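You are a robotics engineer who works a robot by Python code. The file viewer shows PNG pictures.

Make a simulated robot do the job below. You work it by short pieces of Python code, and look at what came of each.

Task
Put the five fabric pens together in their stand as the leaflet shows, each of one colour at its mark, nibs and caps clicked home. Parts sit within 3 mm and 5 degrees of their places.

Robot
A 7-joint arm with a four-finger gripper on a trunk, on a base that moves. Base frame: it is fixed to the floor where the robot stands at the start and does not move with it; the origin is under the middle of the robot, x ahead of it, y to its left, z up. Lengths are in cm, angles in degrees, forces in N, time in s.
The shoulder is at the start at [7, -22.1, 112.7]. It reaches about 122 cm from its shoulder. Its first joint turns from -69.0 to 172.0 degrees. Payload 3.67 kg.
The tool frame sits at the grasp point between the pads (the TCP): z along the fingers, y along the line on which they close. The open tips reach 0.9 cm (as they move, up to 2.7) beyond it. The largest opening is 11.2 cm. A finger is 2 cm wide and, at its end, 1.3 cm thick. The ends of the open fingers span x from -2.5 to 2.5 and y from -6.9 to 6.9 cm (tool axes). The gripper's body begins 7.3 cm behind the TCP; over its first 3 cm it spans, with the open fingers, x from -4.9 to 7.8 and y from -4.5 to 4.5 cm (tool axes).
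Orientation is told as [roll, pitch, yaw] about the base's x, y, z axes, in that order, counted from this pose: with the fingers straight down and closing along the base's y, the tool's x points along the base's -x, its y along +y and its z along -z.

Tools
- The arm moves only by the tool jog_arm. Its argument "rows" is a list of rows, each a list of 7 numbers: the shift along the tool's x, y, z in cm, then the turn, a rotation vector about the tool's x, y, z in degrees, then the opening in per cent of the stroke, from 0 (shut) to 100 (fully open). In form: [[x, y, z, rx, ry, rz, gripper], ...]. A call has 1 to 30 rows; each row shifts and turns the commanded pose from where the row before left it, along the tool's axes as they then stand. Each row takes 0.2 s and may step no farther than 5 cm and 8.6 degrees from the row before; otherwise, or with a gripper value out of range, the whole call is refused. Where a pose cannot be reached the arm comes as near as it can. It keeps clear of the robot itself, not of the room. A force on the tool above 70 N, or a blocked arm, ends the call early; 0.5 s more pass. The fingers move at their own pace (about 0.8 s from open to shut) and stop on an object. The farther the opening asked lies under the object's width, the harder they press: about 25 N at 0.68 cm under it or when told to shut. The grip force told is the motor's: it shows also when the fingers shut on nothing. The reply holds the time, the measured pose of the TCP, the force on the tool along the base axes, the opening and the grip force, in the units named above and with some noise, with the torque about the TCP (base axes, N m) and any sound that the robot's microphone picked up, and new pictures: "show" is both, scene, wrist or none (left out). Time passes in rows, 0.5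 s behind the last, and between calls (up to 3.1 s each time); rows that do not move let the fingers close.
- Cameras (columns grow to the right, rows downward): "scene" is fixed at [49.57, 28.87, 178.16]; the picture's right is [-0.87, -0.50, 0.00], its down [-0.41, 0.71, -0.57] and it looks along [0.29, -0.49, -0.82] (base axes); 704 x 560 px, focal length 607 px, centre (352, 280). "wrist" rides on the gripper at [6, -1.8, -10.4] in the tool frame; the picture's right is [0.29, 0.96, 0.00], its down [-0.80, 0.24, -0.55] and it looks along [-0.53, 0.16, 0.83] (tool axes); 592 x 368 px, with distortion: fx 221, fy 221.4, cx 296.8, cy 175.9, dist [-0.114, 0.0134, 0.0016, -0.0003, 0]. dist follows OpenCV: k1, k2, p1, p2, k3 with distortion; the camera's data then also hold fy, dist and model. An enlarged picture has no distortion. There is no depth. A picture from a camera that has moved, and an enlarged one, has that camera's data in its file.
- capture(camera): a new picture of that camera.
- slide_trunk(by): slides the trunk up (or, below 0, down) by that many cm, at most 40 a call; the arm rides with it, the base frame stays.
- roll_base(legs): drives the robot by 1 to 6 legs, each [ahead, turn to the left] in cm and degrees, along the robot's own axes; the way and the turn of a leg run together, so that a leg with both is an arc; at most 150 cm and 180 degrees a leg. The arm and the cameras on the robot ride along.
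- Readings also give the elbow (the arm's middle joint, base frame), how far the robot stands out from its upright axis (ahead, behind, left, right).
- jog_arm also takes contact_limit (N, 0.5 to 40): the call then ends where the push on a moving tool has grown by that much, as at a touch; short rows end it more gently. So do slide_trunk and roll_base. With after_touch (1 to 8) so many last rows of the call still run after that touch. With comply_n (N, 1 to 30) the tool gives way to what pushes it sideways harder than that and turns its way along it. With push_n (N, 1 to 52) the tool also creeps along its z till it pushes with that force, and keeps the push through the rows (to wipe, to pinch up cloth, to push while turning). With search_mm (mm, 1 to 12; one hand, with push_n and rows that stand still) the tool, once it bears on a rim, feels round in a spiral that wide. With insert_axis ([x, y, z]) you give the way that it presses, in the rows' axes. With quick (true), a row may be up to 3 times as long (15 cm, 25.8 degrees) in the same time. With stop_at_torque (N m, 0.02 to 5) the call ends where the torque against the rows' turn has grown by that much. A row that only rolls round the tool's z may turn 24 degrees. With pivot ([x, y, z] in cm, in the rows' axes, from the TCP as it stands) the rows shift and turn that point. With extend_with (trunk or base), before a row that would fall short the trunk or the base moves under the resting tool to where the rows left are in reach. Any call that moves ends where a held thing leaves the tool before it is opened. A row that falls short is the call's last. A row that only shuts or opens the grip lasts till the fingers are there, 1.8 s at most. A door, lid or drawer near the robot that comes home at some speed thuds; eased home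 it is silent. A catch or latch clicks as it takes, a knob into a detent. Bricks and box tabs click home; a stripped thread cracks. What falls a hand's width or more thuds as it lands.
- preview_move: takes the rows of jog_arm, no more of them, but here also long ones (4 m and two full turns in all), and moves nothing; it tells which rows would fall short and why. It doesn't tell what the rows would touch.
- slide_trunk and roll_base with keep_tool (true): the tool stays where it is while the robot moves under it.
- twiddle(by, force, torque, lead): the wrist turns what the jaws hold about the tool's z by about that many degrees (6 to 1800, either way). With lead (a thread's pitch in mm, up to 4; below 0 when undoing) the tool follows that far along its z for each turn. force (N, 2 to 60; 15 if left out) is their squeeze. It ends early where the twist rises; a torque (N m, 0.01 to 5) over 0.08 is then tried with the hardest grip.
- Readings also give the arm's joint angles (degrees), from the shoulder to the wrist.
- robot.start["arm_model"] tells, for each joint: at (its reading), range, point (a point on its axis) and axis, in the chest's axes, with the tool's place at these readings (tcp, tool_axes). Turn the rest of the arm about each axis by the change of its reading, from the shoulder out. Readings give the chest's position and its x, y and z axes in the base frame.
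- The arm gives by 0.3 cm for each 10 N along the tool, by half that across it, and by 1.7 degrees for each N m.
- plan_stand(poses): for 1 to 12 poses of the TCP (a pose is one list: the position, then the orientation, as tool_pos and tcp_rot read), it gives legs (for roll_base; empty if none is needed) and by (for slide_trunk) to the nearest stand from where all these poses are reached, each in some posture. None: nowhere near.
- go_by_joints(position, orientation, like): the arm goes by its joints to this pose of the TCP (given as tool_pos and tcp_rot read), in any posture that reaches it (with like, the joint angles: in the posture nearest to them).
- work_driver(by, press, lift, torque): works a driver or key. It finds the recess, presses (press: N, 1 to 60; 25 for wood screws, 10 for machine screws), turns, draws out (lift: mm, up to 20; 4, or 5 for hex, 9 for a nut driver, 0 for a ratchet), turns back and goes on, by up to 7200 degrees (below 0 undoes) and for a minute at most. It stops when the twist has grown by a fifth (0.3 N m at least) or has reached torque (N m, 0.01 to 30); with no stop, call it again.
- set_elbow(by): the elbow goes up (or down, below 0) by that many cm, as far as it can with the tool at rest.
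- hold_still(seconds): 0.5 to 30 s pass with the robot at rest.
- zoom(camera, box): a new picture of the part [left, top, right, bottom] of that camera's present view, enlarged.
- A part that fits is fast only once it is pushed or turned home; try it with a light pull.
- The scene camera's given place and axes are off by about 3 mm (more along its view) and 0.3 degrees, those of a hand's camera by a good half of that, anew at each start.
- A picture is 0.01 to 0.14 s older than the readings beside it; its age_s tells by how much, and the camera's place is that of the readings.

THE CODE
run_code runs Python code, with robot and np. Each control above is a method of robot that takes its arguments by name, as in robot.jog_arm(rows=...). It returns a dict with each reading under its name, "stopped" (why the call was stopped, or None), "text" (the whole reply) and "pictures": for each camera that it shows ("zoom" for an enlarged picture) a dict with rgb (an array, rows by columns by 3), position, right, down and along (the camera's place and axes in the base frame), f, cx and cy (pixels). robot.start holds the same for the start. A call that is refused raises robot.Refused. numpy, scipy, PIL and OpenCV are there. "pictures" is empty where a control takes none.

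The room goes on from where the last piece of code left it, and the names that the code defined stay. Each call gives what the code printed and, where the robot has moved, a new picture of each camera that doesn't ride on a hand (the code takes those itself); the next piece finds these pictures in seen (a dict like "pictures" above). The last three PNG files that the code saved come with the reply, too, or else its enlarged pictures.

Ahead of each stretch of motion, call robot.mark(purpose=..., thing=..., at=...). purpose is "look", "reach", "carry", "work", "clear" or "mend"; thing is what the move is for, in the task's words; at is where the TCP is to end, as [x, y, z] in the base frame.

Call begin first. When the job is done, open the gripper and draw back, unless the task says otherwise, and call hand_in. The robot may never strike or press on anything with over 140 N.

Request:
begin()

```text
The code runs in /workdir/runs/start0.
clock: 0.0
tool_pos: [54.94, -48.71, 117.95]
tcp_rot: [-0.1, -0.1, 0.0]
contact_force: [0.5, -0.2, 0.3]
moment: [0.0, -0.02, -0.01]
grip_width: 11.17
grasp_force: 0.1
joint angles: [169.2, 1.1, -31.6, 113.2, 5.6, -57.1, -34.4]
elbow: [19.83, -25.12, 163.17]
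trunk travel left (down, up): [-57.5, 26.5]
robot x, y, heading: [0.08, -0.17, 0.3]
stands out: [61.7, 28.0, 30.0, 56.6]
chest position: [-0.04, -0.1, 112.7]
chest axes: [[1.0, 0.0, -0.0001], [0.0, 1.0, 0.0004], [0.0001, -0.0004, 1.0]]
at 0 s; pictures: scene
```

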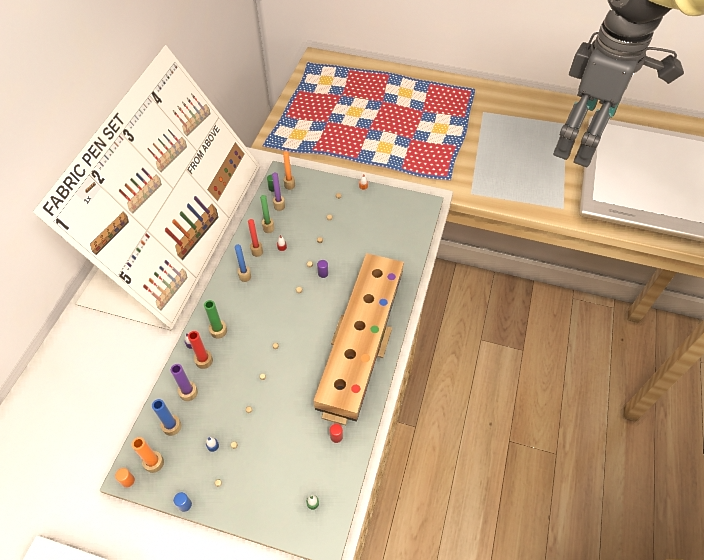

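```python
from PIL import Image
import os
print(robot.start.keys())
print(robot.start['arm_model'])
def sv(p,name):
    Image.fromarray(np.asarray(p['rgb']).astype(np.uint8)).save(name)
z=robot.zoom(camera='scene',box=[25,40,265,340])
p=z['pictures']['zoom']; print({k:v for k,v in p.items() if k!='rgb'},p['rgb'].shape)
sv(p,'a.png')
z=robot.zoom(camera='scene',box=[220,140,420,310]); sv(z['pictures']['zoom'],'b.png')
z=robot.zoom(camera='scene',box=[95,290,345,540]); sv(z['pictures']['zoom'],'c.png')
```

```text
dict_keys(['stopped', 'text', 'clock', 'tool_pos', 'tcp_rot', 'contact_force', 'moment', 'grip_width', 'grasp_force', 'joint angles', 'elbow', 'trunk travel left (down, up)', 'robot x, y, heading', 'stands out', 'chest position', 'chest axes', 'pictures', 'arm_model'])
{'at': [169.18, 1.14, -31.64, 113.2, 5.59, -57.09, -34.39], 'range': [[-66.0, 170.0], [-23.0, 147.0], [-147.0, 147.0], [2.0, 144.0], [-164.0, 164.0], [-115.0, 115.0], [-172.0, 172.0]], 'point': [[6.99, -13.57, 0.01], [6.99, -22.1, 0.02], [9.91, -22.41, 15.34], [19.79, -25.04, 50.46], [32.26, -33.15, 45.18], [54.88, -48.63, 27.46], [54.88, -48.64, 21.96]], 'axis': [[0.0, -1.0, 0.0004], [0.9823, -0.0001, -0.1876], [0.1875, -0.0196, 0.9821], [0.5185, 0.8511, -0.0821], [0.6929, -0.4744, -0.543], [-0.5648, -0.8252, 0.0003], [0.0002, -0.0005, -1.0]], 'slides': [False, False, False, False, False, False, False], 'tcp': [54.88, -48.64, 5.31], 'tool_axes': [[-1.0, 0.0, -0.0002], [0.0, 1.0, -0.0005], [0.0002, -0.0005, -1.0]]}
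{'position': array([ 49.57,  28.87, 178.16]), 'right': array([-0.8653, -0.5012,  0.    ]), 'down': array([-0.4116,  0.7107, -0.5704]), 'along': array([ 0.2859, -0.4936, -0.8213]), 'f': 1132.5, 'cx': 657.1, 'cy': 448.0, 'age_s': 0.105} (560, 704, 3)
at 0 s; pictures: a.png, b.png, c.png
```

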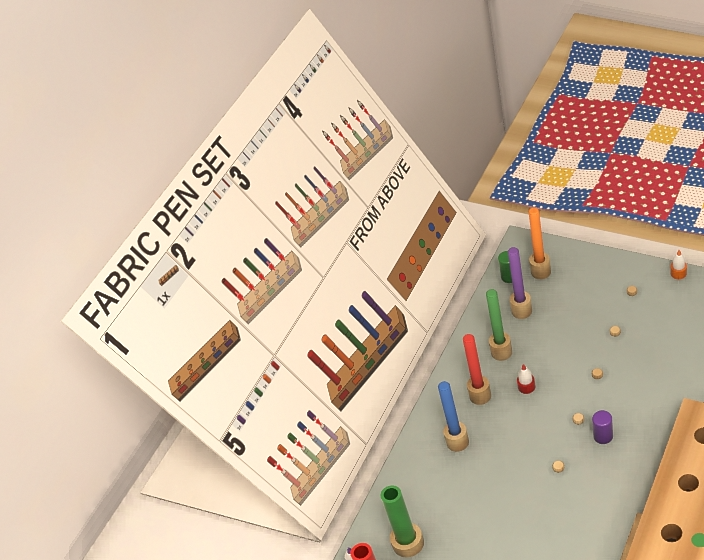

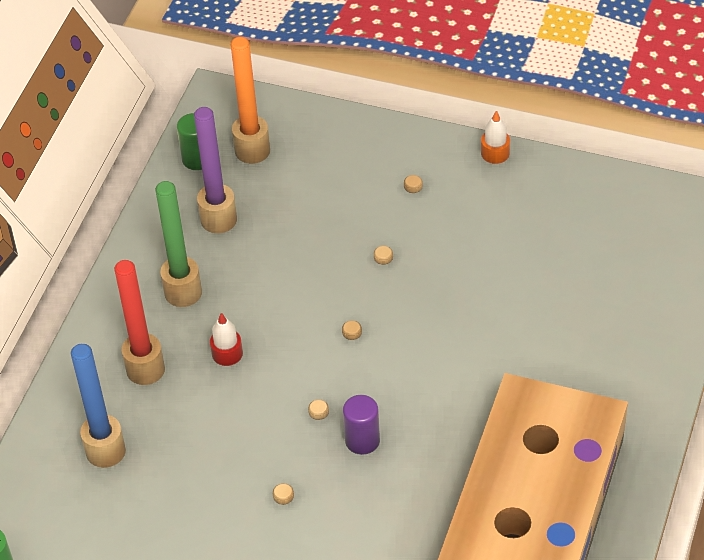

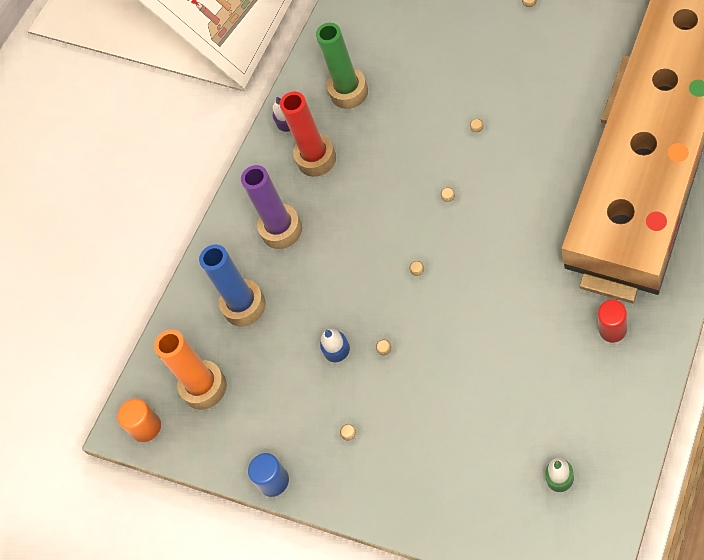

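```python
import cv2
S=robot.start['pictures']['scene']
print({k:v for k,v in S.items() if k!='rgb'})
def ray(p,u,v):
    if 'dist' in p and p['dist'] is not None:
        K=np.array([[p['f'],0,p['cx']],[0,p.get('fy',p['f']),p['cy']],[0,0,1]])
        xy=cv2.undistortPointsIter(np.array([[[u,v]]],float),K,np.array(p['dist'],float),None,None,(3,100,1e-9))[0,0]
    else: xy=[(u-p['cx'])/p['f'],(v-p['cy'])/p.get('fy',p['f'])]
    d=np.array(p['along'])+xy[0]*np.array(p['right'])+xy[1]*np.array(p['down'])
    return np.array(p['position'],float),d/np.linalg.norm(d)
def proj(p,X):
    X=np.atleast_2d(np.array(X,float))-np.array(p['position'])
    c=np.stack([X@p['right'],X@p['down'],X@p['along']],1)
    x=c[:,0]/c[:,2];y=c[:,1]/c[:,2]
    if 'dist' in p and p['dist'] is not None:
        k1,k2,p1,p2,k3=p['dist'];r2=x*x+y*y;k=1+k1*r2+k2*r2**2+k3*r2**3
        x,y=x*k+2*p1*x*y+p2*(r2+2*x*x),y*k+p1*(r2+2*y*y)+2*p2*x*y
    return np.stack([p['f']*x+p['cx'],p.get('fy',p['f'])*y+p['cy']],1)
def onz(p,u,v,z):
    o,d=ray(p,u,v);return o+d*(z-o[2])/d[2]
# mosaic 6x
def mosaic(x0,y0,x1,y1,k=6):
    out=np.zeros(((y1-y0)*k,(x1-x0)*k,3),np.uint8)
    U,V=np.meshgrid(x0+(np.arange(out.shape[1]))/k,y0+(np.arange(out.shape[0]))/k)
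    for ys in range(y0,y1,85):
        for xs in range(x0,x1,108):
            bx=[xs-4,ys-4,xs+113,ys+89]
            if bx[3]>560: bx[1]-=bx[3]-560;bx[3]=560
            p=robot.zoom(camera='scene',box=bx)['pictures']['zoom']
            s=p['f']/S['f']
            mx=((U-S['cx'])*s+p['cx']).astype(np.float32);my=((V-S['cy'])*s+p['cy']).astype(np.float32)
            m=(U>=xs)&(U<xs+108)&(V>=ys)&(V<ys+85)
            w=cv2.remap(p['rgb'],mx,my,cv2.INTER_CUBIC)
            out[m]=w[m]
    P=dict(S);P['rgb']=out;P['f']=S['f']*k;P['cx']=(S['cx']-x0)*k;P['cy']=(S['cy']-y0)*k
    return P
L=mosaic(25,40,265,340)
src=np.float32([[36,211],[165,45],[259,167],[172,329]])
src=(src-[25,40])*6
H=cv2.getPerspectiveTransform(np.float32(src),np.float32([[0,0],[1800,0],[1800,1270],[0,1270]]))
W=cv2.warpPerspective(L['rgb'],H,(1800,1270),flags=cv2.INTER_CUBIC)
Image.fromarray(W).save('a.png')
```

```text
{'position': array([ 49.57,  28.87, 178.16]), 'right': array([-0.8653, -0.5012,  0.    ]), 'down': array([-0.4116,  0.7107, -0.5704]), 'along': array([ 0.2859, -0.4936, -0.8213]), 'f': 606.7, 'cx': 352.0, 'cy': 280.0, 'age_s': 0.105}
at 0 s; pictures: a.png
```

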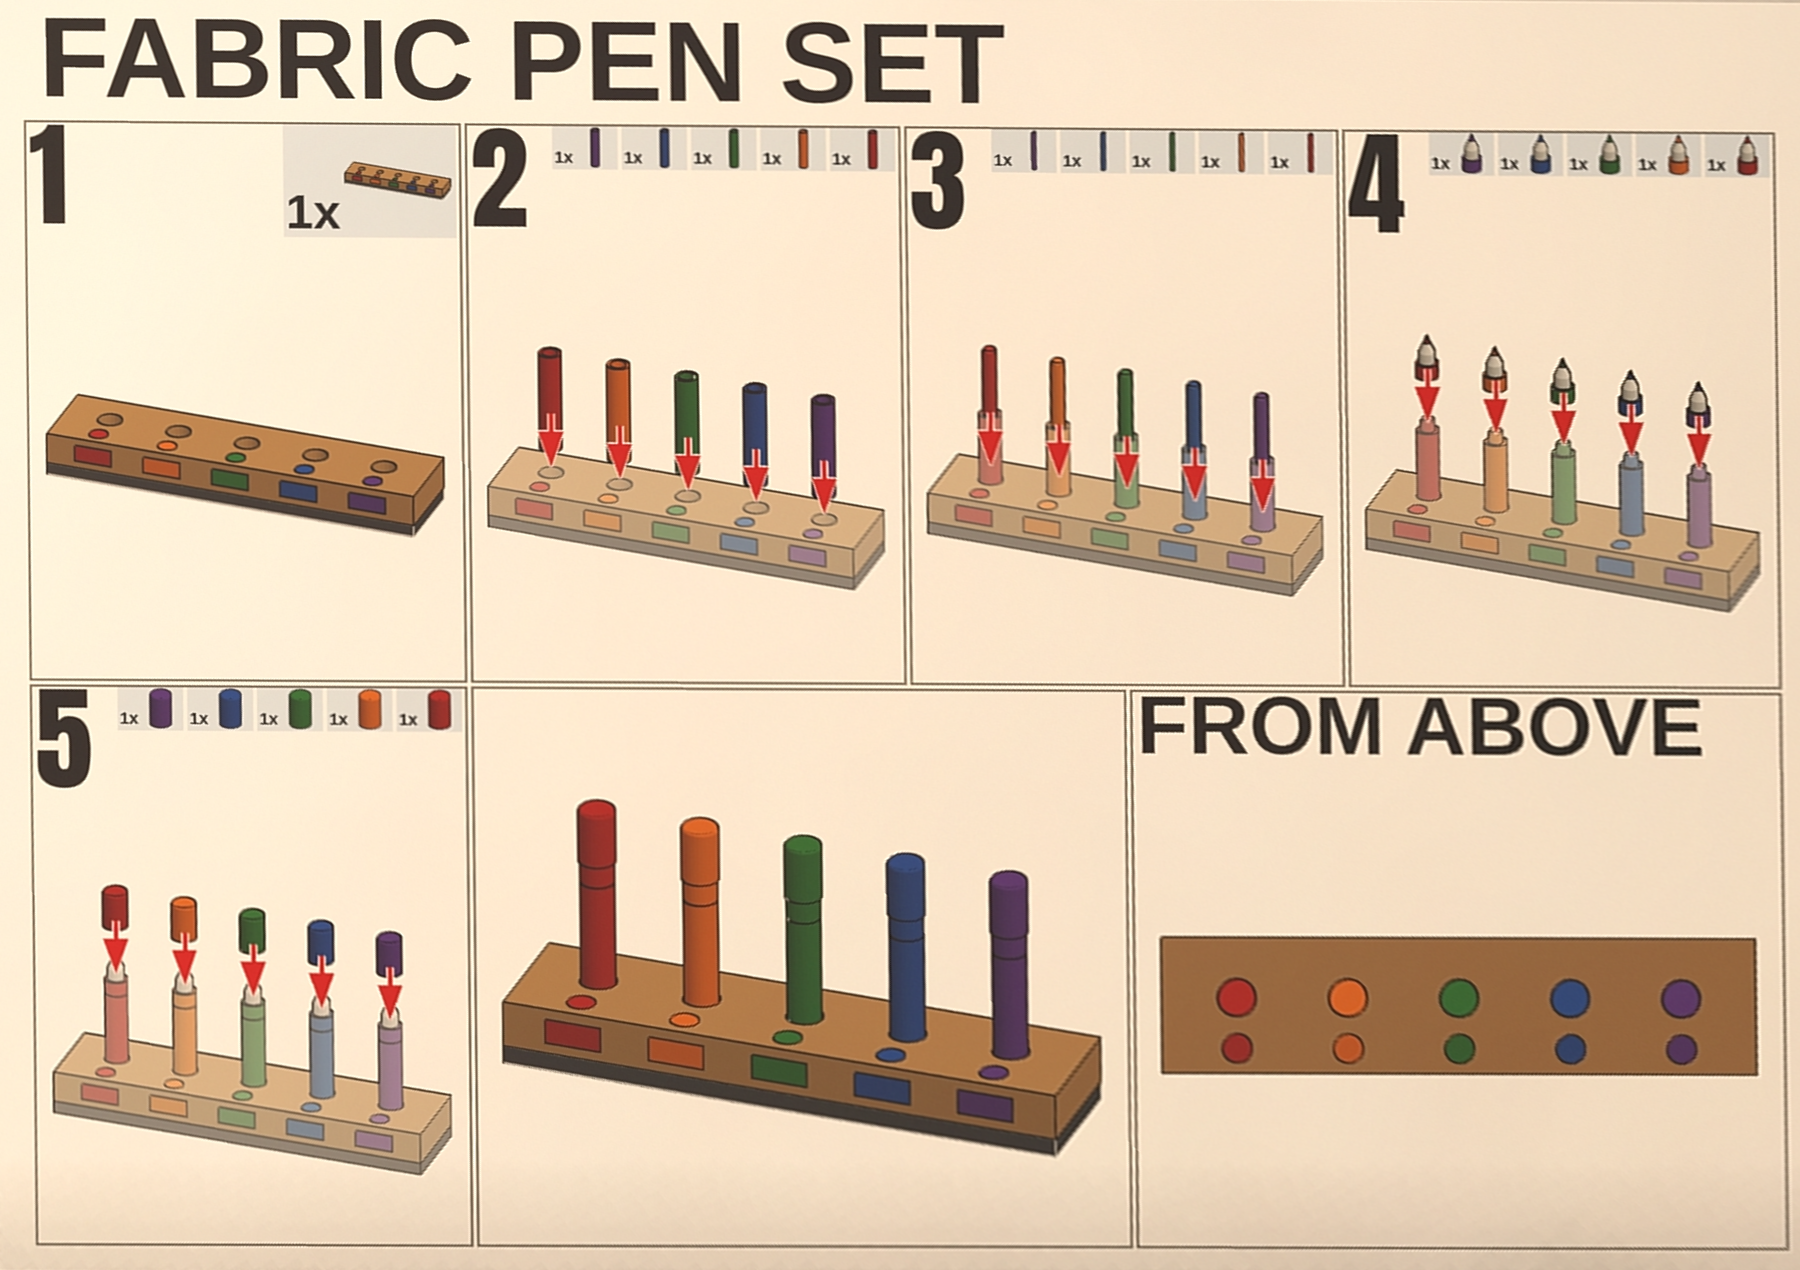

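```python
M=mosaic(95,140,455,560)
Image.fromarray(M['rgb'][:1200]).save('a.png')
Image.fromarray(M['rgb'][900:,:1900]).save('b.png')
w0=robot.capture(camera='wrist')['pictures']['wrist']
print({k:v for k,v in w0.items() if k!='rgb'})
Image.fromarray(w0['rgb']).resize((1184,736),Image.LANCZOS).save('c.png')
```

```text
{'position': array([ 49.02, -50.46, 128.11]), 'right': array([-2.888e-01,  9.574e-01, -3.000e-04]), 'down': array([0.7966, 0.2404, 0.5546]), 'along': array([ 0.5311,  0.16  , -0.8321]), 'f': 221.0, 'cx': 296.8, 'cy': 175.9, 'fy': 221.4, 'dist': array([-0.114 ,  0.0134,  0.0016, -0.0003,  0.    ]), 'model': 'radial', 'age_s': 0.041}
at 0 s; pictures: b.png, c.png
```

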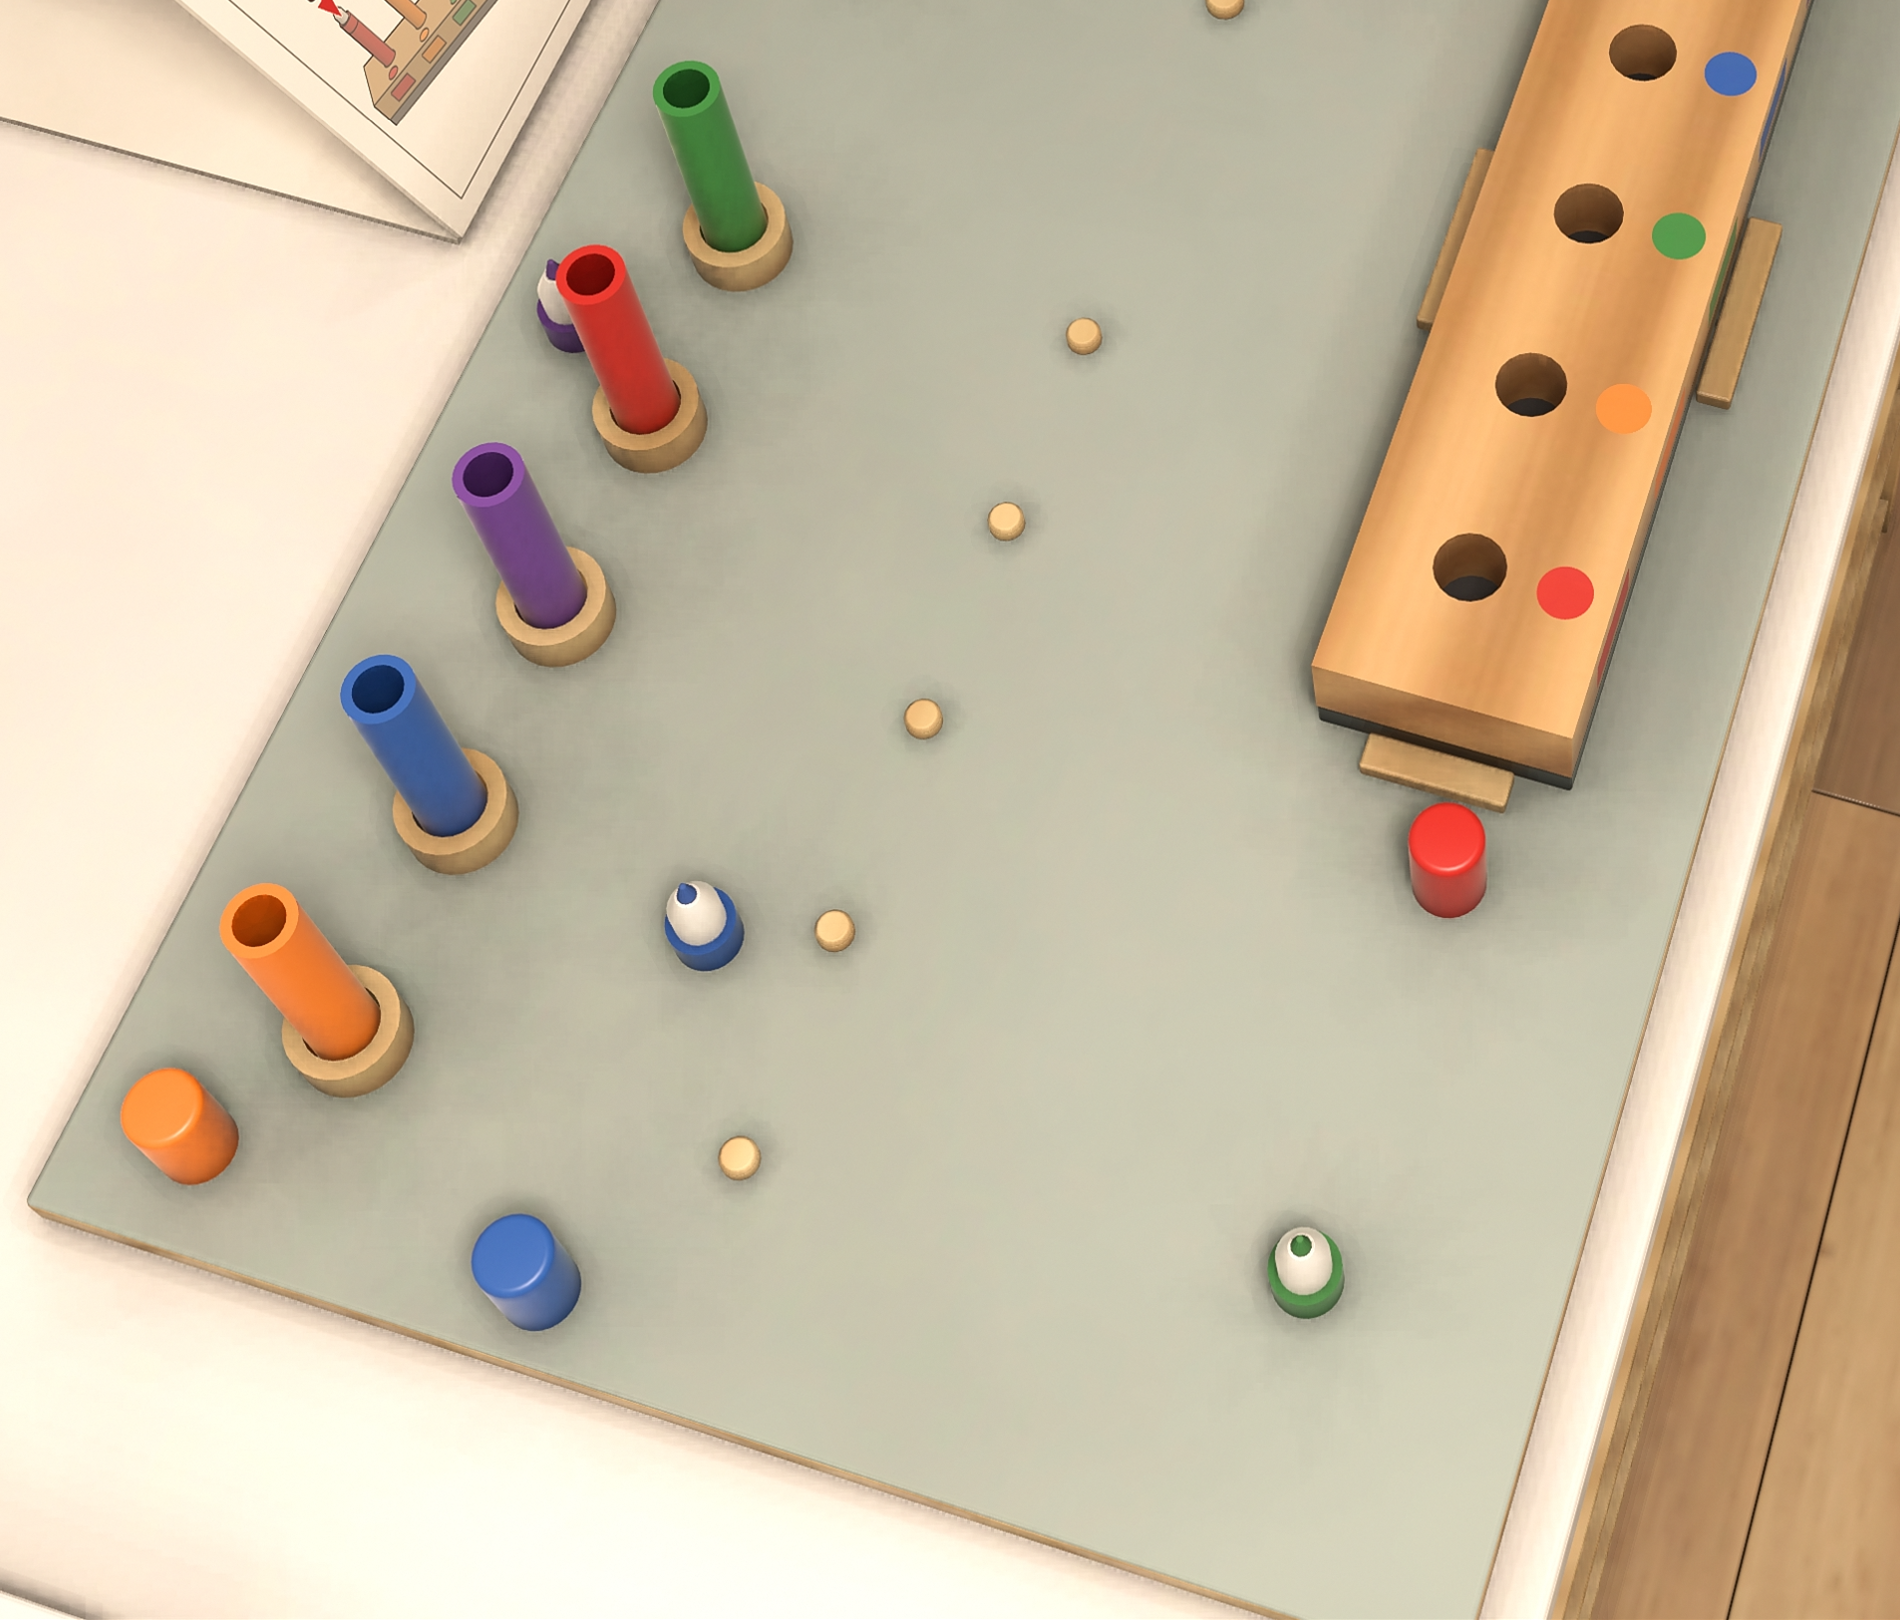

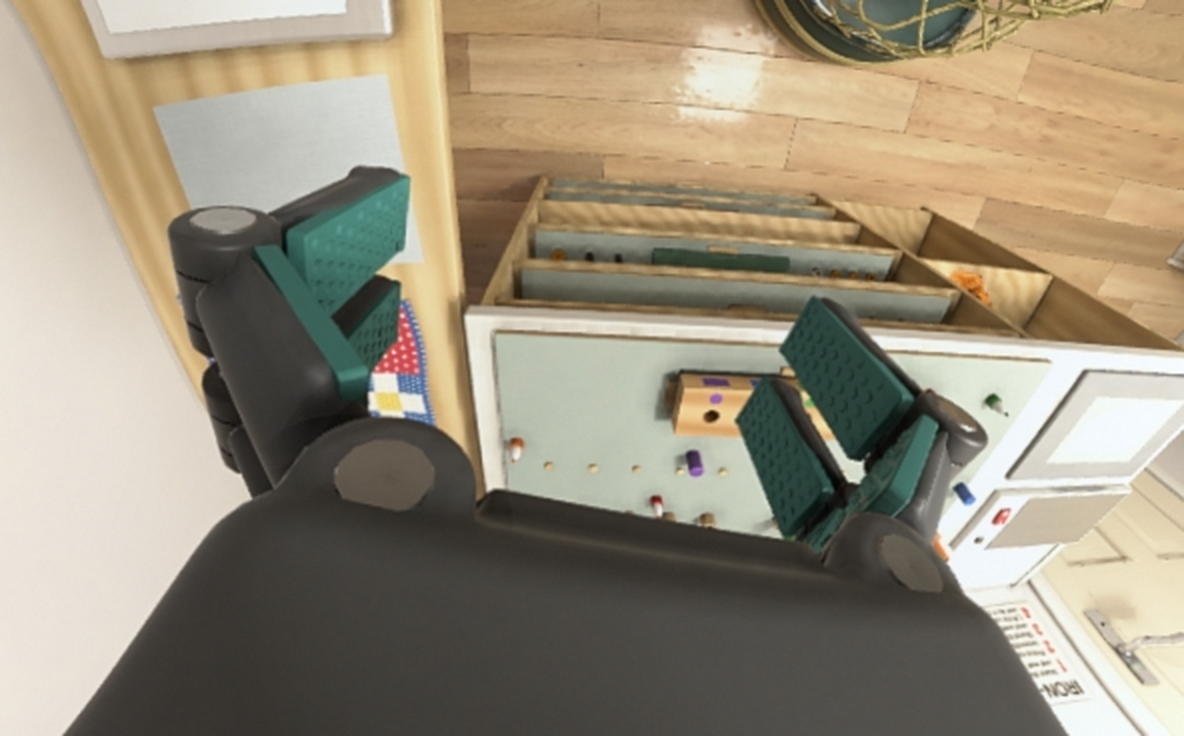

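View /workdir/runs/start0/a.png

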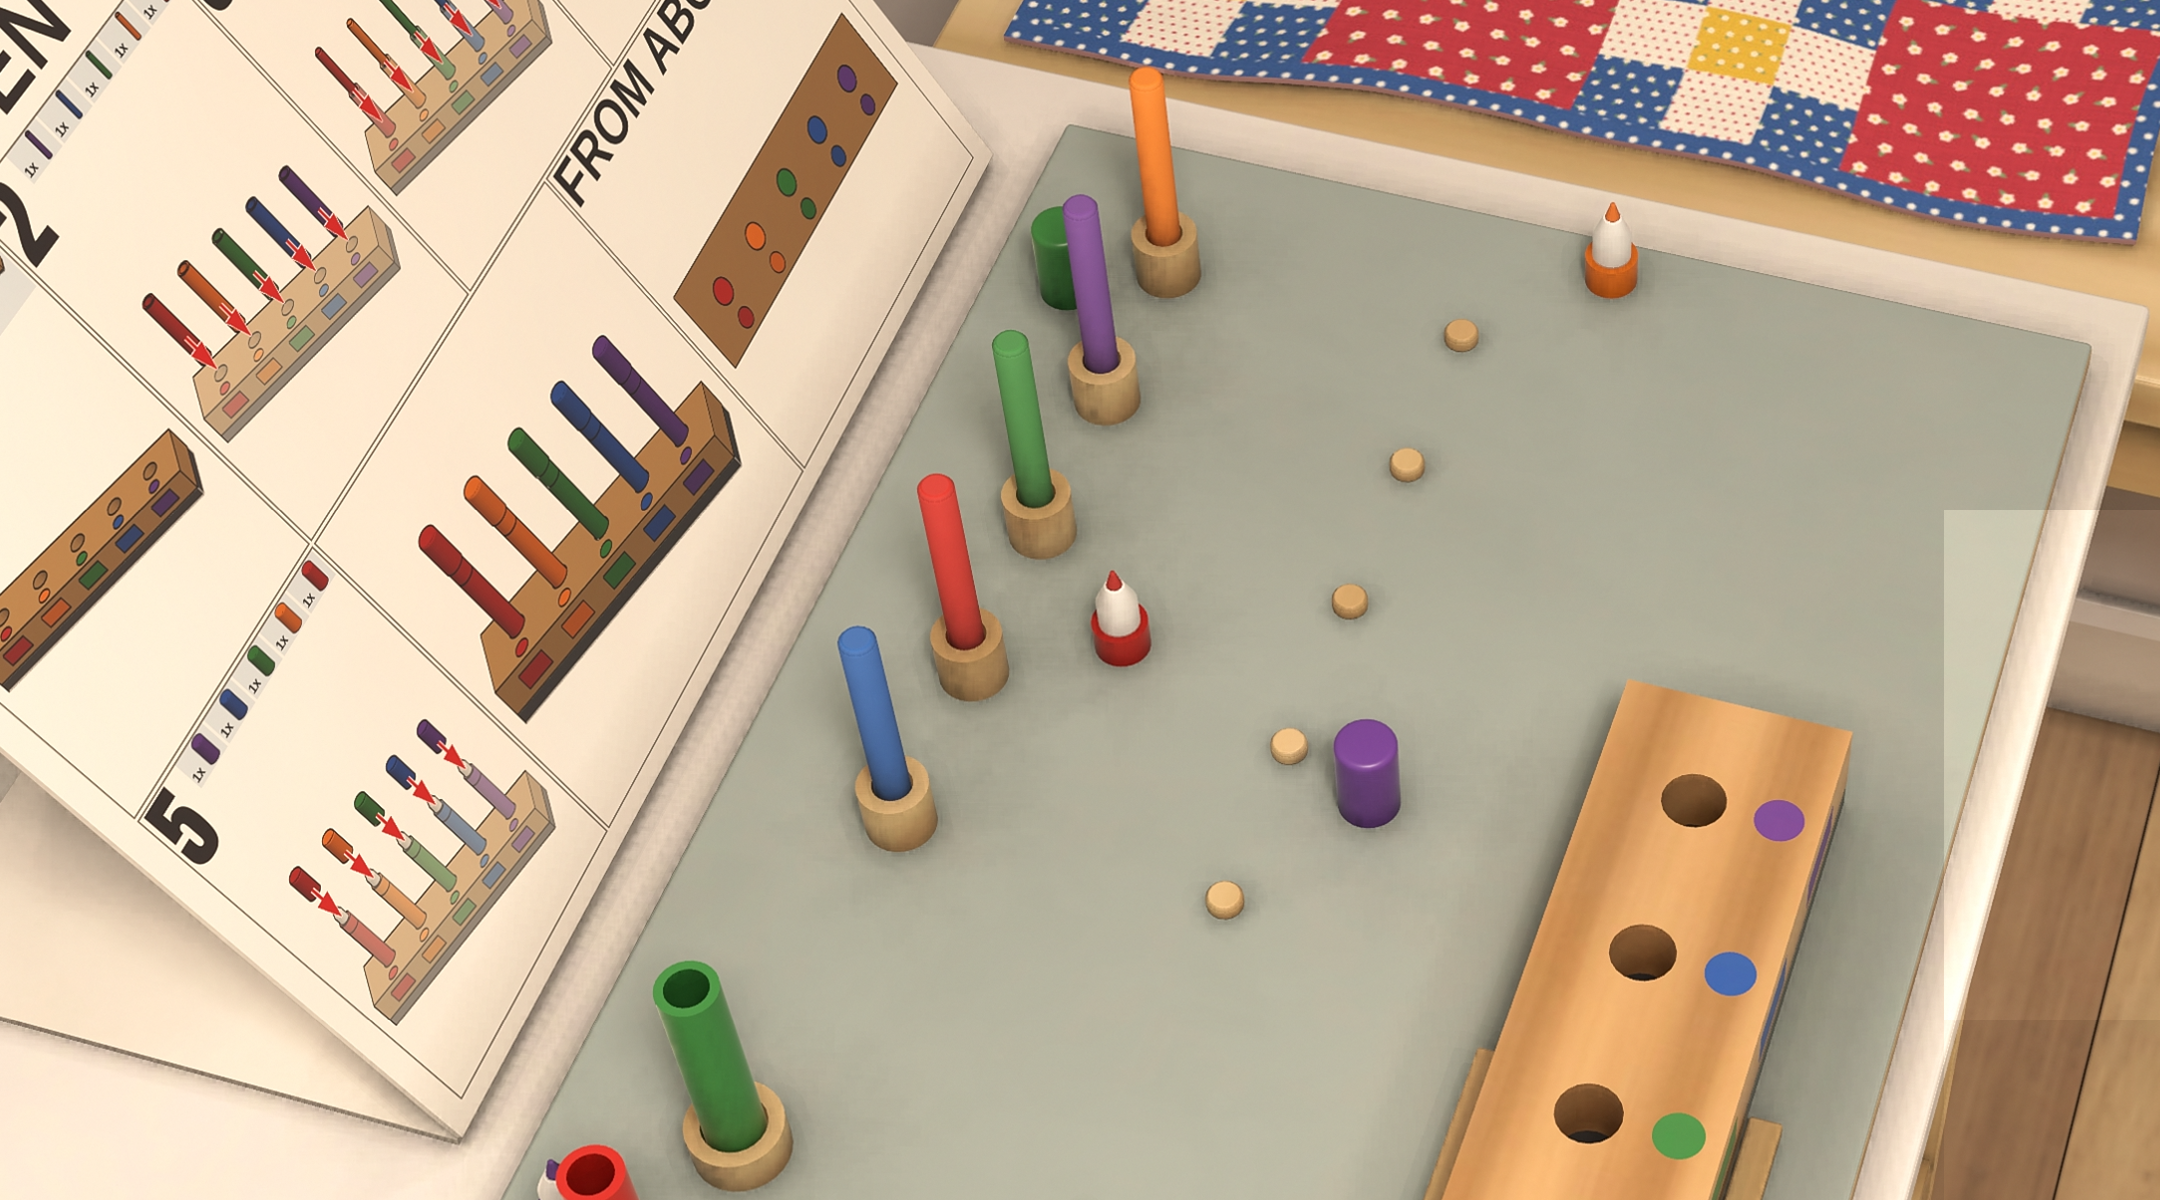

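```python
def zm(cam,box): return robot.zoom(camera=cam,box=[int(round(b)) for b in box])['pictures']['zoom']
wz0=zm('wrist',[235,150,395,270]); 
Image.fromarray(wz0['rgb']).resize((wz0['rgb'].shape[1]*2,wz0['rgb'].shape[0]*2),Image.LANCZOS).save('a.png')
print({k:v for k,v in wz0.items() if k!='rgb'},wz0['rgb'].shape)
g=zm('scene',[530,20,704,180]); sv(g,'b.png')
wz1=zm('wrist',[110,70,220,200]);sv(wz1,'c.png')
```

```text
{'position': array([ 49.02, -50.46, 128.11]), 'right': array([-2.888e-01,  9.574e-01, -3.000e-04]), 'down': array([0.7966, 0.2404, 0.5546]), 'along': array([ 0.5311,  0.16  , -0.8321]), 'f': 661.7, 'cx': 237.3, 'cy': 79.5, 'age_s': 0.041} (373, 592, 3)
at 0 s; pictures: a.png, b.png, c.png
```

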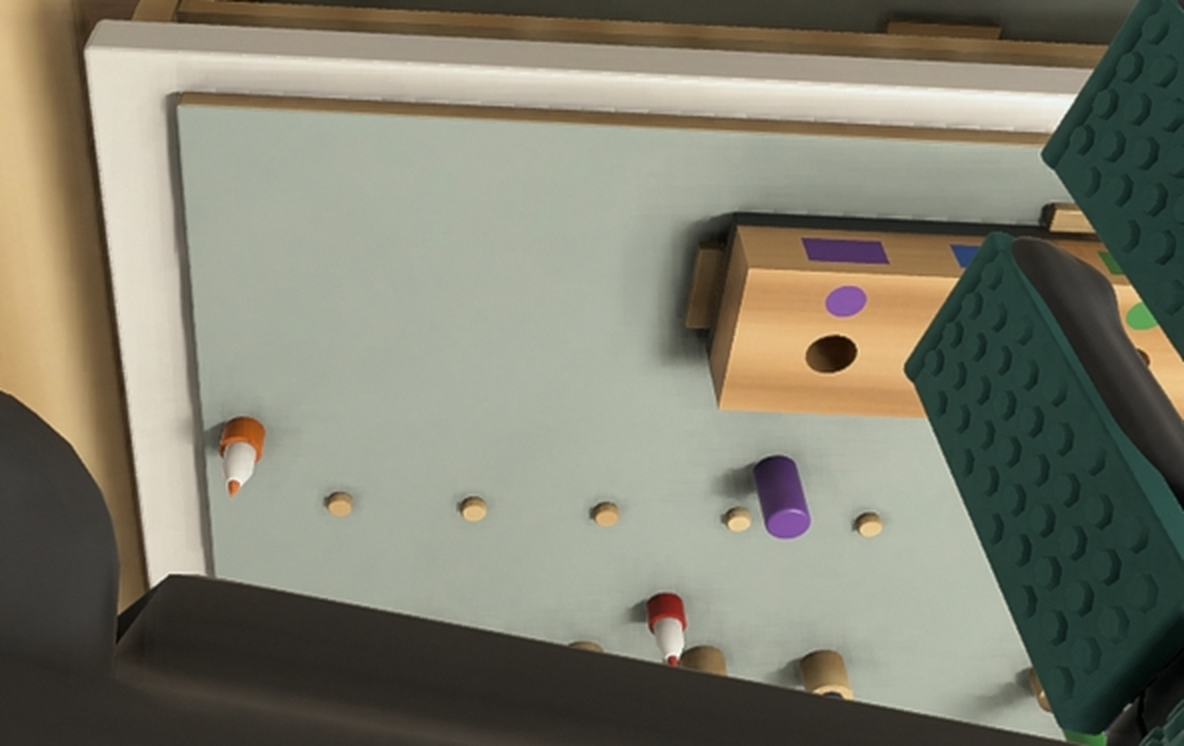

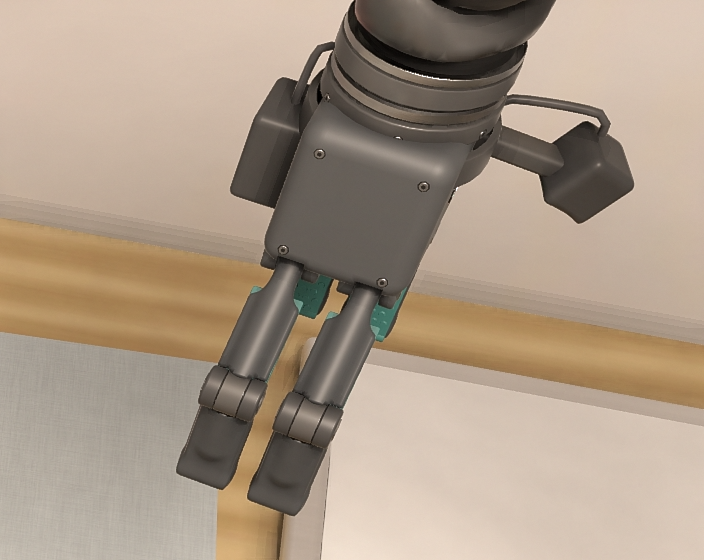

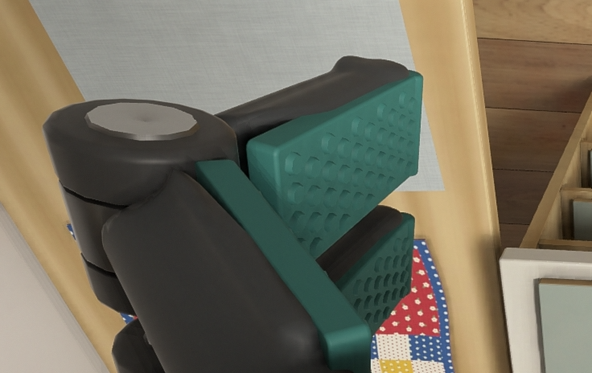

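```python
def tri(obs):
    A=np.zeros((3,3));b=np.zeros(3);R=[]
    for p,u,v in obs:
        o,d=ray(p,u,v);Q=np.eye(3)-np.outer(d,d);A+=Q;b+=Q@o;R.append((o,Q))
    X=np.linalg.solve(A,b);return X,[round(float(np.linalg.norm(Q@(X-o))),2) for o,Q in R]
np.set_printoptions(precision=2,suppress=True,linewidth=150)
pairs={'matcorner':((2090,346),(179,106)),'peg1':((1461,331),(340,506)),'peg2':((1406,461),(474,511)),'peg3':((1350,597),(606,516)),'peg4':((1289,742),(738,521)),'peg5':((1224,896),(870,526)),
'phole':((1694,800),(831,353)),'pdot':((1779,820),(846,301)),'sc1':((1628,680),(720,408)),'sc2':((1852,732),(749,267)),'pcap':((1366,745),(788,522)),'onib':((1613,203),(233,495)),'gdot':((1678,1136),(1141,316))}
for k,(a,b) in pairs.items():
    print(k,*tri([(M,*a),(wz0,b[0]/2,b[1]/2)]))
```

```text
matcorner [ 75.97 -53.39  86.58] [0.4, 0.4]
peg1 [ 94.42 -42.86  87.16] [0.35, 0.35]
peg2 [ 93.05 -37.01  87.12] [0.35, 0.35]
peg3 [ 91.64 -31.21  87.12] [0.34, 0.34]
peg4 [ 90.26 -25.36  87.1 ] [0.34, 0.34]
peg5 [ 88.86 -19.48  87.09] [0.32, 0.32]
phole [ 77.32 -27.64  90.3 ] [0.34, 0.34]
pdot [ 74.8  -28.23  90.34] [0.35, 0.35]
sc1 [ 81.18 -30.56  90.32] [0.34, 0.34]
sc2 [ 74.43 -32.24  90.26] [0.34, 0.34]
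pcap [ 87.05 -24.89  89.69] [0.35, 0.35]
onib [ 91.36 -47.8   90.45] [0.36, 0.36]
gdot [ 72.28 -17.36  90.25] [0.41, 0.41]
at 0 s; pictures: none, as the robot has not moved
```

```python
zm0=86.6
def B(u,v): return (u,v+900)
holes_px={'purple':(1694,800),'blue':(1643,952),'green':(1588,1113),'orange':B(1531,384),'red':B(1470,567)}
for k,v in holes_px.items():
    X=onz(M,*v,90.3);print('hole',k,X,'cm/px',round(np.dot(X-M['position'],M['along'])/M['f'],4))
# height of vertical things from base and top px
def vert(base,top,z0):
    Xb=onz(M,*base,z0);o,d=ray(M,*top)
    t=np.dot(Xb[:2]-o[:2],d[:2])/np.dot(d[:2],d[:2]);return Xb,o+t*d
bar={'green':(B(740,243),B(686,89)),'red':(B(652,424),B(591,274)),'purple':(B(558,614),B(488,474)),'blue':(B(458,820),B(378,689)),'orange':(B(352,1039),B(259,920))}
for k,(a,b) in bar.items(): print('barrel',k,*vert(a,b,zm0))
core={'orange':((1169,272),(1146,81)),'purple':((1107,398),(1080,208)),'green':((1042,531),(1010,344)),'red':((973,672),(936,487)),'blue':((900,821),(857,641))}
for k,(a,b) in core.items(): print('core',k,*vert(a,b,zm0))
nib={'orange':((1611,278),(1613,203)),'red':((1123,643),(1113,571)),'purple':(B(573,327),B(550,260)),'blue':(B(707,938),B(683,884)),'green':(B(1307,1284),B(1300,1238))}
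for k,(a,b) in nib.items(): print('nib',k,*vert(a,b,zm0))
cap={'green':((1070,285),(1060,230)),'purple':((1369,801),(1366,745)),'red':(B(1449,884),B(1447,837)),'blue':(B(537,1288),B(513,1255)),'orange':(B(196,1142),B(162,1107))}
for k,(a,b) in cap.items(): print('cap',k,*vert(a,b,zm0))
print('leaflet',onz(M,460,1140,86),onz(M,990,155,86))
for u,v in [(1070,125),(2090,346),B(28,1200)]: print(onz(M,u,v,zm0))
```

```text
hole purple [ 76.98 -27.44  90.3 ] cm/px 0.0296
hole blue [ 75.67 -22.    90.3 ] cm/px 0.0288
hole green [ 74.39 -16.54  90.3 ] cm/px 0.0279
hole orange [ 73.07 -11.11  90.3 ] cm/px 0.0271
hole red [71.75 -5.65 90.3 ] cm/px 0.0262
barrel green [96.18 -5.28 86.6 ] [96.16 -5.31 94.88]
barrel red [94.75  0.64 86.6 ] [94.7   0.56 95.01]
barrel purple [93.39  6.49 86.6 ] [93.35  6.41 94.94]
barrel blue [91.96 12.4  86.6 ] [91.92 12.29 94.99]
barrel orange [90.53 18.25 86.6 ] [90.51 18.16 95.03]
core orange [104.43 -40.29  86.6 ] [104.43 -40.29  95.44]
core purple [103.05 -34.44  86.6 ] [103.03 -34.46  95.51]
core green [101.66 -28.6   86.6 ] [101.64 -28.62  95.51]
core red [100.26 -22.73  86.6 ] [100.22 -22.78  95.59]
core blue [ 98.87 -16.88  86.6 ] [ 98.83 -16.93  95.57]
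nib orange [ 91.16 -47.65  86.6 ] [ 91.15 -47.66  90.2 ]
nib red [ 96.8  -26.08  86.6 ] [ 96.78 -26.1   90.22]
nib purple [98.62 -0.68 86.6 ] [98.53 -0.83 90.29]
nib blue [84.36 11.66 86.6 ] [84.31 11.56 90.32]
nib green [66.41 11.23 86.6 ] [66.38 11.19 90.6 ]
cap green [107.03 -38.08  86.6 ] [107.07 -38.05  89.27]
cap purple [ 86.8  -24.75  86.6 ] [ 86.78 -24.76  89.52]
cap red [68.58  0.86 86.6 ] [68.57  0.85 89.91]
cap blue [82.59 20.71 86.6 ] [82.57 20.64 89.35]
cap orange [92.19 22.2  86.6 ] [92.18 22.17 89.38]
leaflet [103.61  -1.49  86.  ] [113.41 -42.3   86.  ]
[111.4  -44.48  86.6 ]
[ 75.6  -53.04  86.6 ]
[94.81 25.35 86.6 ]
at 0 s; pictures: none, as the robot has not moved
```

```python
from scipy.spatial.transform import Rotation as Ro
from scipy.optimize import least_squares
R0=np.diag([-1.,1,-1])
def Rm(rpy): return Ro.from_euler('xyz',rpy,degrees=True).as_matrix()@R0
poses=[[107,-38,90,0,0,13],[104.4,-40.3,106,0,0,13],[92.2,22.2,90,0,0,13],[90.5,18.2,104,0,0,13],[66.4,11.2,90,0,0,13],[71.7,-5.6,96,0,0,13],[77,-27.4,108,0,0,13],[91,-47.6,90,0,0,13],[68.6,0.9,90,0,0,-77]]
r=robot.plan_stand(poses=poses);print(r['text'])
AM=robot.start['arm_model']
def fk(q,chest=(0,0,112.7),cax=np.eye(3)):
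    T=np.eye(4);pts=[]
    for i in range(7):
        a=np.array(AM['axis'][i]);a/=np.linalg.norm(a);p=np.array(AM['point'][i])
        pts.append(T[:3,:3]@p+T[:3,3])
        R=Ro.from_rotvec(a*np.radians(q[i]-AM['at'][i])).as_matrix()
        Ti=np.eye(4);Ti[:3,:3]=R;Ti[:3,3]=p-R@p;T=T@Ti
    C=np.array(cax).T
    return C@(T[:3,:3]@np.array(AM['tcp'])+T[:3,3])+chest, C@T[:3,:3]@np.array(AM['tool_axes']).T,[C@p+chest for p in pts]
P=np.array(AM['point']);print(np.linalg.norm(np.diff(P,axis=0),axis=1),np.linalg.norm(P[3]-P[1]),np.linalg.norm(P[5]-P[3]))
# furniture corners
for n,(u,v,z) in {'table corner R':(453,191,86),'table edge':(355,560,86),'side table front':(704,262,76),'side t2':(445,225,76)}.items(): print(n,onz(S,u,v,z))
print(tri([(S,563,207),(w0,388/2,75/2)]))
print(tri([(S,583,218),(w0,392/2,38/2)]))
```

```text
legs: [[22.5, 0.0]]
by: 0.0
[ 8.53 15.6  36.58 15.78 32.64  5.5 ] 52.12175361593276 48.13310918692039
table corner R [ 74.84 -56.25  86.  ]
table edge [57.36 14.59 86.  ]
side table front [ 23.67 -73.43  76.  ]
side t2 [ 74.87 -55.4   76.  ]
(array([ 54.3 , -69.93,  79.51]), [0.21, 0.21])
(array([ 50.26, -70.36,  78.29]), [0.89, 0.89])
at 0 s; pictures: scene
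```

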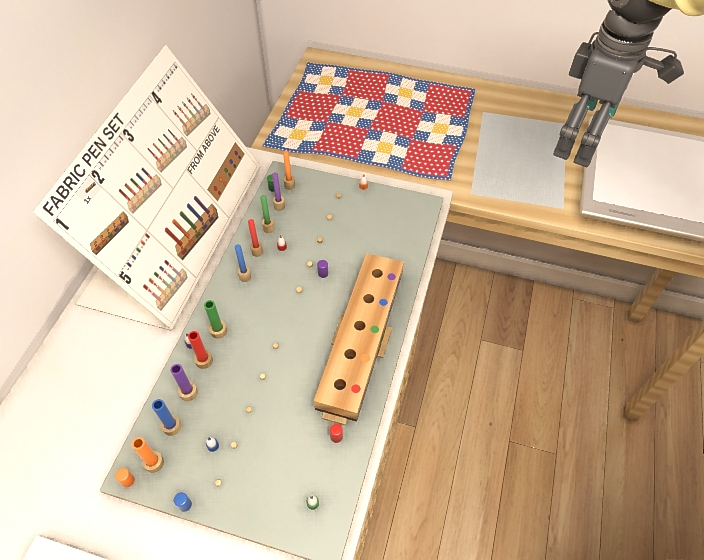

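```python
from scipy.ndimage import map_coordinates, gaussian_filter
def circ(c,r,ang): return np.stack([c[0]+r*np.cos(ang),c[1]+r*np.sin(ang),np.full(len(ang),c[2])],1)
def viewaz(p,c): d=np.array(p['position'])-c; return np.arctan2(d[1],d[0]),np.hypot(d[0],d[1])
def E_circle(p,c,r,part='all',n=36):
    c=np.array(c,float);az,D=viewaz(p,c)
    a={'all':np.linspace(0,2*np.pi,n,endpoint=False),'near':np.linspace(-1.45,1.45,n//2),'far':np.pi+np.linspace(-1.45,1.45,n//2),'near2':np.linspace(-2.0,2.0,n//2+6)}[part]+az
    return proj(p,circ(c,r,a)),proj(p,circ(c,r,a+0.01))
def E_sides(p,c,r,z0,z1,n=12,tilt=(0,0)):
    c=np.array(c,float);az,D=viewaz(p,c);da=np.arccos(min(r/D,1));A=[];Bb=[]
    for s in(-1,1):
        zz=np.linspace(z0,z1,n)
        X=np.stack([c[0]+r*np.cos(az+s*da)+tilt[0]*(zz-c[2]),c[1]+r*np.sin(az+s*da)+tilt[1]*(zz-c[2]),zz],1)
        A.append(proj(p,X));Bb.append(proj(p,X+[0.01*tilt[0],0.01*tilt[1],0.01]))
    return np.vstack(A),np.vstack(Bb)
def cat(L): return np.vstack([l[0] for l in L]),np.vstack([l[1] for l in L])
def prep(p):
    if '_f' not in p: p['_f']=gaussian_filter(np.sqrt(p['rgb'].astype(np.float32))*16,(0.7,0.7,0))
    return p['_f']
def findedges(p,A,Bb,w):
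    t=Bb-A;t/=np.linalg.norm(t,axis=1)[:,None];n=np.stack([-t[:,1],t[:,0]],1)
    s=np.arange(-w-1,w+1.01,0.25);im=prep(p)
    V=0
    for o in(-1,0,1):
        Q=A[:,None,:]+s[None,:,None]*n[:,None,:]+o*t[:,None,:]
        V=V+np.stack([map_coordinates(im[...,c],[Q[...,1],Q[...,0]],order=1,mode='nearest') for c in range(3)],-1)/3
    G=np.linalg.norm(V[:,8:]-V[:,:-8],axis=-1);ss=s[4:-4]
    i=np.argmax(G*np.exp(-0.5*(ss/(1.2*w))**2),1);g=G[np.arange(len(A)),i]
    Wt=np.clip(G-0.6*g[:,None],0,None)*(np.abs(ss[None]-ss[i][:,None])<=2)
    d=(Wt*ss).sum(1)/(Wt.sum(1)+1e-9)
    H_,W_=im.shape[:2]
    ok=(g>9)&(i>0)&(i<len(ss)-1)&(A[:,0]>2)&(A[:,0]<W_-3)&(A[:,1]>2)&(A[:,1]<H_-3)
    return A+d[:,None]*n,n,ok
def efit(p,model,x0,ws=(7,4,2.5),prior=None):
    x=np.array(x0,float)
    for w in ws:
        Q,n,ok=findedges(p,*model(p,x),w)
        def f(y):
            e=(((model(p,y)[0]-Q)*n).sum(1))[ok]
            return e if prior is None else np.r_[e,(y-x0)/np.array(prior)*0.5]
        r=least_squares(f,x,loss='cauchy',f_scale=0.6,x_scale=0.05);x=r.x
    e=f(x)[:ok.sum()]
    return x,round(float(np.median(np.abs(e))),2),round(float((np.abs(e)<1).sum()/len(ok)),2)
def draw(p,pts,name,k=1,crop=None):
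    im=cv2.resize(p['rgb'],None,fx=k,fy=k,interpolation=cv2.INTER_CUBIC) if k!=1 else p['rgb'].copy()
    for u,v in pts: cv2.circle(im,(int(((u+.5)*k-.5)*16),int(((v+.5)*k-.5)*16)),16,(0,255,255),-1,cv2.LINE_AA,4)
    if crop: im=im[crop[1]*k:crop[3]*k,crop[0]*k:crop[2]*k]
    Image.fromarray(im).save(name)
np.set_printoptions(precision=3)
allp=[];SC={}
for k,v in holes_px.items():
    X=onz(M,*v,90.3);m=lambda p,x:E_circle(p,[x[0],x[1],90.3],x[2])
    x,*q=efit(M,m,[X[0],X[1],0.97]);print('hole',k,x,q);allp.append(m(M,x)[0]);SC['hole',k]=x
def m_bar(p,x):
    c=[x[0],x[1],x[2]]
    return cat([E_circle(p,c,x[3],'far'),E_circle(p,c,x[4]),E_sides(p,c,x[3],x[2]-5.8,x[2]-.2,20)])
def m_sock(p,x): return cat([E_circle(p,[x[0],x[1],zm0],x[2],'near'),E_sides(p,[x[0],x[1],zm0],x[2],zm0,zm0+x[3],4),E_circle(p,[x[0],x[1],zm0+x[3]],x[2],'near2')])
for k,(a,b) in bar.items():
    Xb,Xt=vert(a,b,zm0)
    x,*q=efit(M,m_sock,[Xb[0],Xb[1],1.42,1.5]);print('sock',k,x,q);allp.append(m_sock(M,x)[0]);SC['bsock',k]=x
    x,*q=efit(M,m_bar,[*Xt,0.88,0.62]);print('barrel',k,x,q);allp.append(m_bar(M,x)[0]);SC['barrel',k]=x
def m_core(p,x):
    c=[x[0],x[1],x[2]]
    return cat([E_circle(p,c,x[3],'far'),E_sides(p,c,x[3],x[2]-6.3,x[2]-.2,20)])
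for k,(a,b) in core.items():
    Xb,Xt=vert(a,b,zm0)
    x,*q=efit(M,m_sock,[Xb[0],Xb[1],1.1,2.2]);print('sock',k,x,q);allp.append(m_sock(M,x)[0]);SC['csock',k]=x
    x,*q=efit(M,m_core,[*Xt,0.55]);print('core',k,x,q);allp.append(m_core(M,x)[0]);SC['core',k]=x
def m_cyl(p,x,z0=None):
    z0=zm0 if z0 is None else z0
    return cat([E_circle(p,[x[0],x[1],z0],x[2],'near'),E_sides(p,[x[0],x[1],z0],x[2],z0+.1,z0+x[3]-.2,8),E_circle(p,[x[0],x[1],z0+x[3]],x[2],'far')])
for k,(a,b) in cap.items():
    Xb,Xt=vert(a,b,zm0)
    x,*q=efit(M,m_cyl,[Xb[0],Xb[1],0.98,2.9]);print('cap',k,x,q);allp.append(m_cyl(M,x)[0]);SC['cap',k]=x
def m_nib(p,x,z0=None):
    z0=zm0 if z0 is None else z0
    return cat([E_circle(p,[x[0],x[1],z0],x[2],'near'),E_sides(p,[x[0],x[1],z0],x[2],z0+.1,z0+x[3]-.1,5),E_circle(p,[x[0],x[1],z0+x[3]],x[2],'near2')])
for k,(a,b) in nib.items():
    Xb,Xt=vert(a,b,zm0)
    x,*q=efit(M,m_nib,[Xb[0],Xb[1],0.88,1.25]);print('nib',k,x,q);allp.append(m_nib(M,x)[0]);SC['nib',k]=x
draw(M,np.vstack(allp),'a.png',crop=(800,40,1900,1000));draw(M,np.vstack(allp),'b.png',crop=(80,930,1600,2260))
```

```text
hole purple [ 76.996 -27.429   0.968] [0.07, 1.0]
hole blue [ 75.688 -21.985   0.968] [0.1, 1.0]
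hole green [ 74.385 -16.552   0.968] [0.1, 1.0]
hole orange [ 73.076 -11.104   0.968] [0.08, 1.0]
hole red [71.765 -5.651  0.969] [0.09, 1.0]
sock green [96.038 -5.199  1.452  1.407] [0.1, 0.98]
barrel green [ 49.606  28.844 178.096   0.001   0.   ] [0.05, 0.57]
sock red [94.641  0.653  1.451  1.406] [0.08, 0.98]
barrel red [ 29309.793 -18309.965 -53709.58     579.275    403.493] [0.02, 1.0]
sock purple [93.245  6.502  1.451  1.406] [0.11, 0.94]
barrel purple [ 36615.608 -18723.442 -69320.226    749.15     521.232] [0.02, 1.0]
sock blue [91.844 12.356  1.452  1.409] [0.1, 0.96]
barrel blue [ 48976.391 -19122.058 -95882.091   1036.923    720.972] [0.02, 1.0]
sock orange [90.444 18.219  1.454  1.41 ] [0.12, 0.96]
barrel orange [ 333949.976  -87282.782 -677861.899    7369.792    5082.148] [0.03, 1.0]
sock orange [104.398 -40.201   1.108   2.003] [0.06, 0.96]
core orange [ 245488.547 -309165.38  -369146.225    2404.853] [0.05, 0.93]
sock purple [103.003 -34.37    1.11    2.007] [0.06, 1.0]
core purple [  82523.681  -97663.25  -127222.843     835.128] [0.05, 1.0]
sock green [101.614 -28.549   1.109   2.008] [0.12, 1.0]
core green [ 1356174.276 -1496827.268 -2151035.277    14501.164] [0.02, 1.0]
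sock red [100.22  -22.714   1.108   2.009] [0.06, 0.98]
core red [ 433426.333 -441551.463 -706270.792    4732.226] [0.03, 1.0]
sock blue [ 98.825 -16.875   1.11    2.013] [0.08, 1.0]
core blue [  78165.219  -72570.408 -130753.398     881.689] [0.01, 1.0]
cap green [106.855 -38.097   1.145   2.872] [0.46, 0.56]
cap purple [ 86.768 -24.707   0.958   3.029] [0.12, 0.9]
cap red [68.628  0.801  0.972  2.972] [0.11, 0.94]
cap blue [82.511 20.682  0.981  2.921] [0.15, 0.88]
cap orange [92.097 22.213  0.976  2.945] [0.15, 0.96]
nib orange [ 91.143 -47.604   0.877   1.496] [0.29, 0.73]
nib red [ 96.791 -26.037   0.881   1.542] [0.23, 0.71]
nib purple [98.546 -0.799  0.886  1.206] [0.07, 0.46]
nib blue [84.351 11.604  0.897  1.194] [0.09, 0.96]
nib green [66.456 11.148  0.899  1.214] [0.12, 0.94]
at 0 s; pictures: a.png, b.png
```

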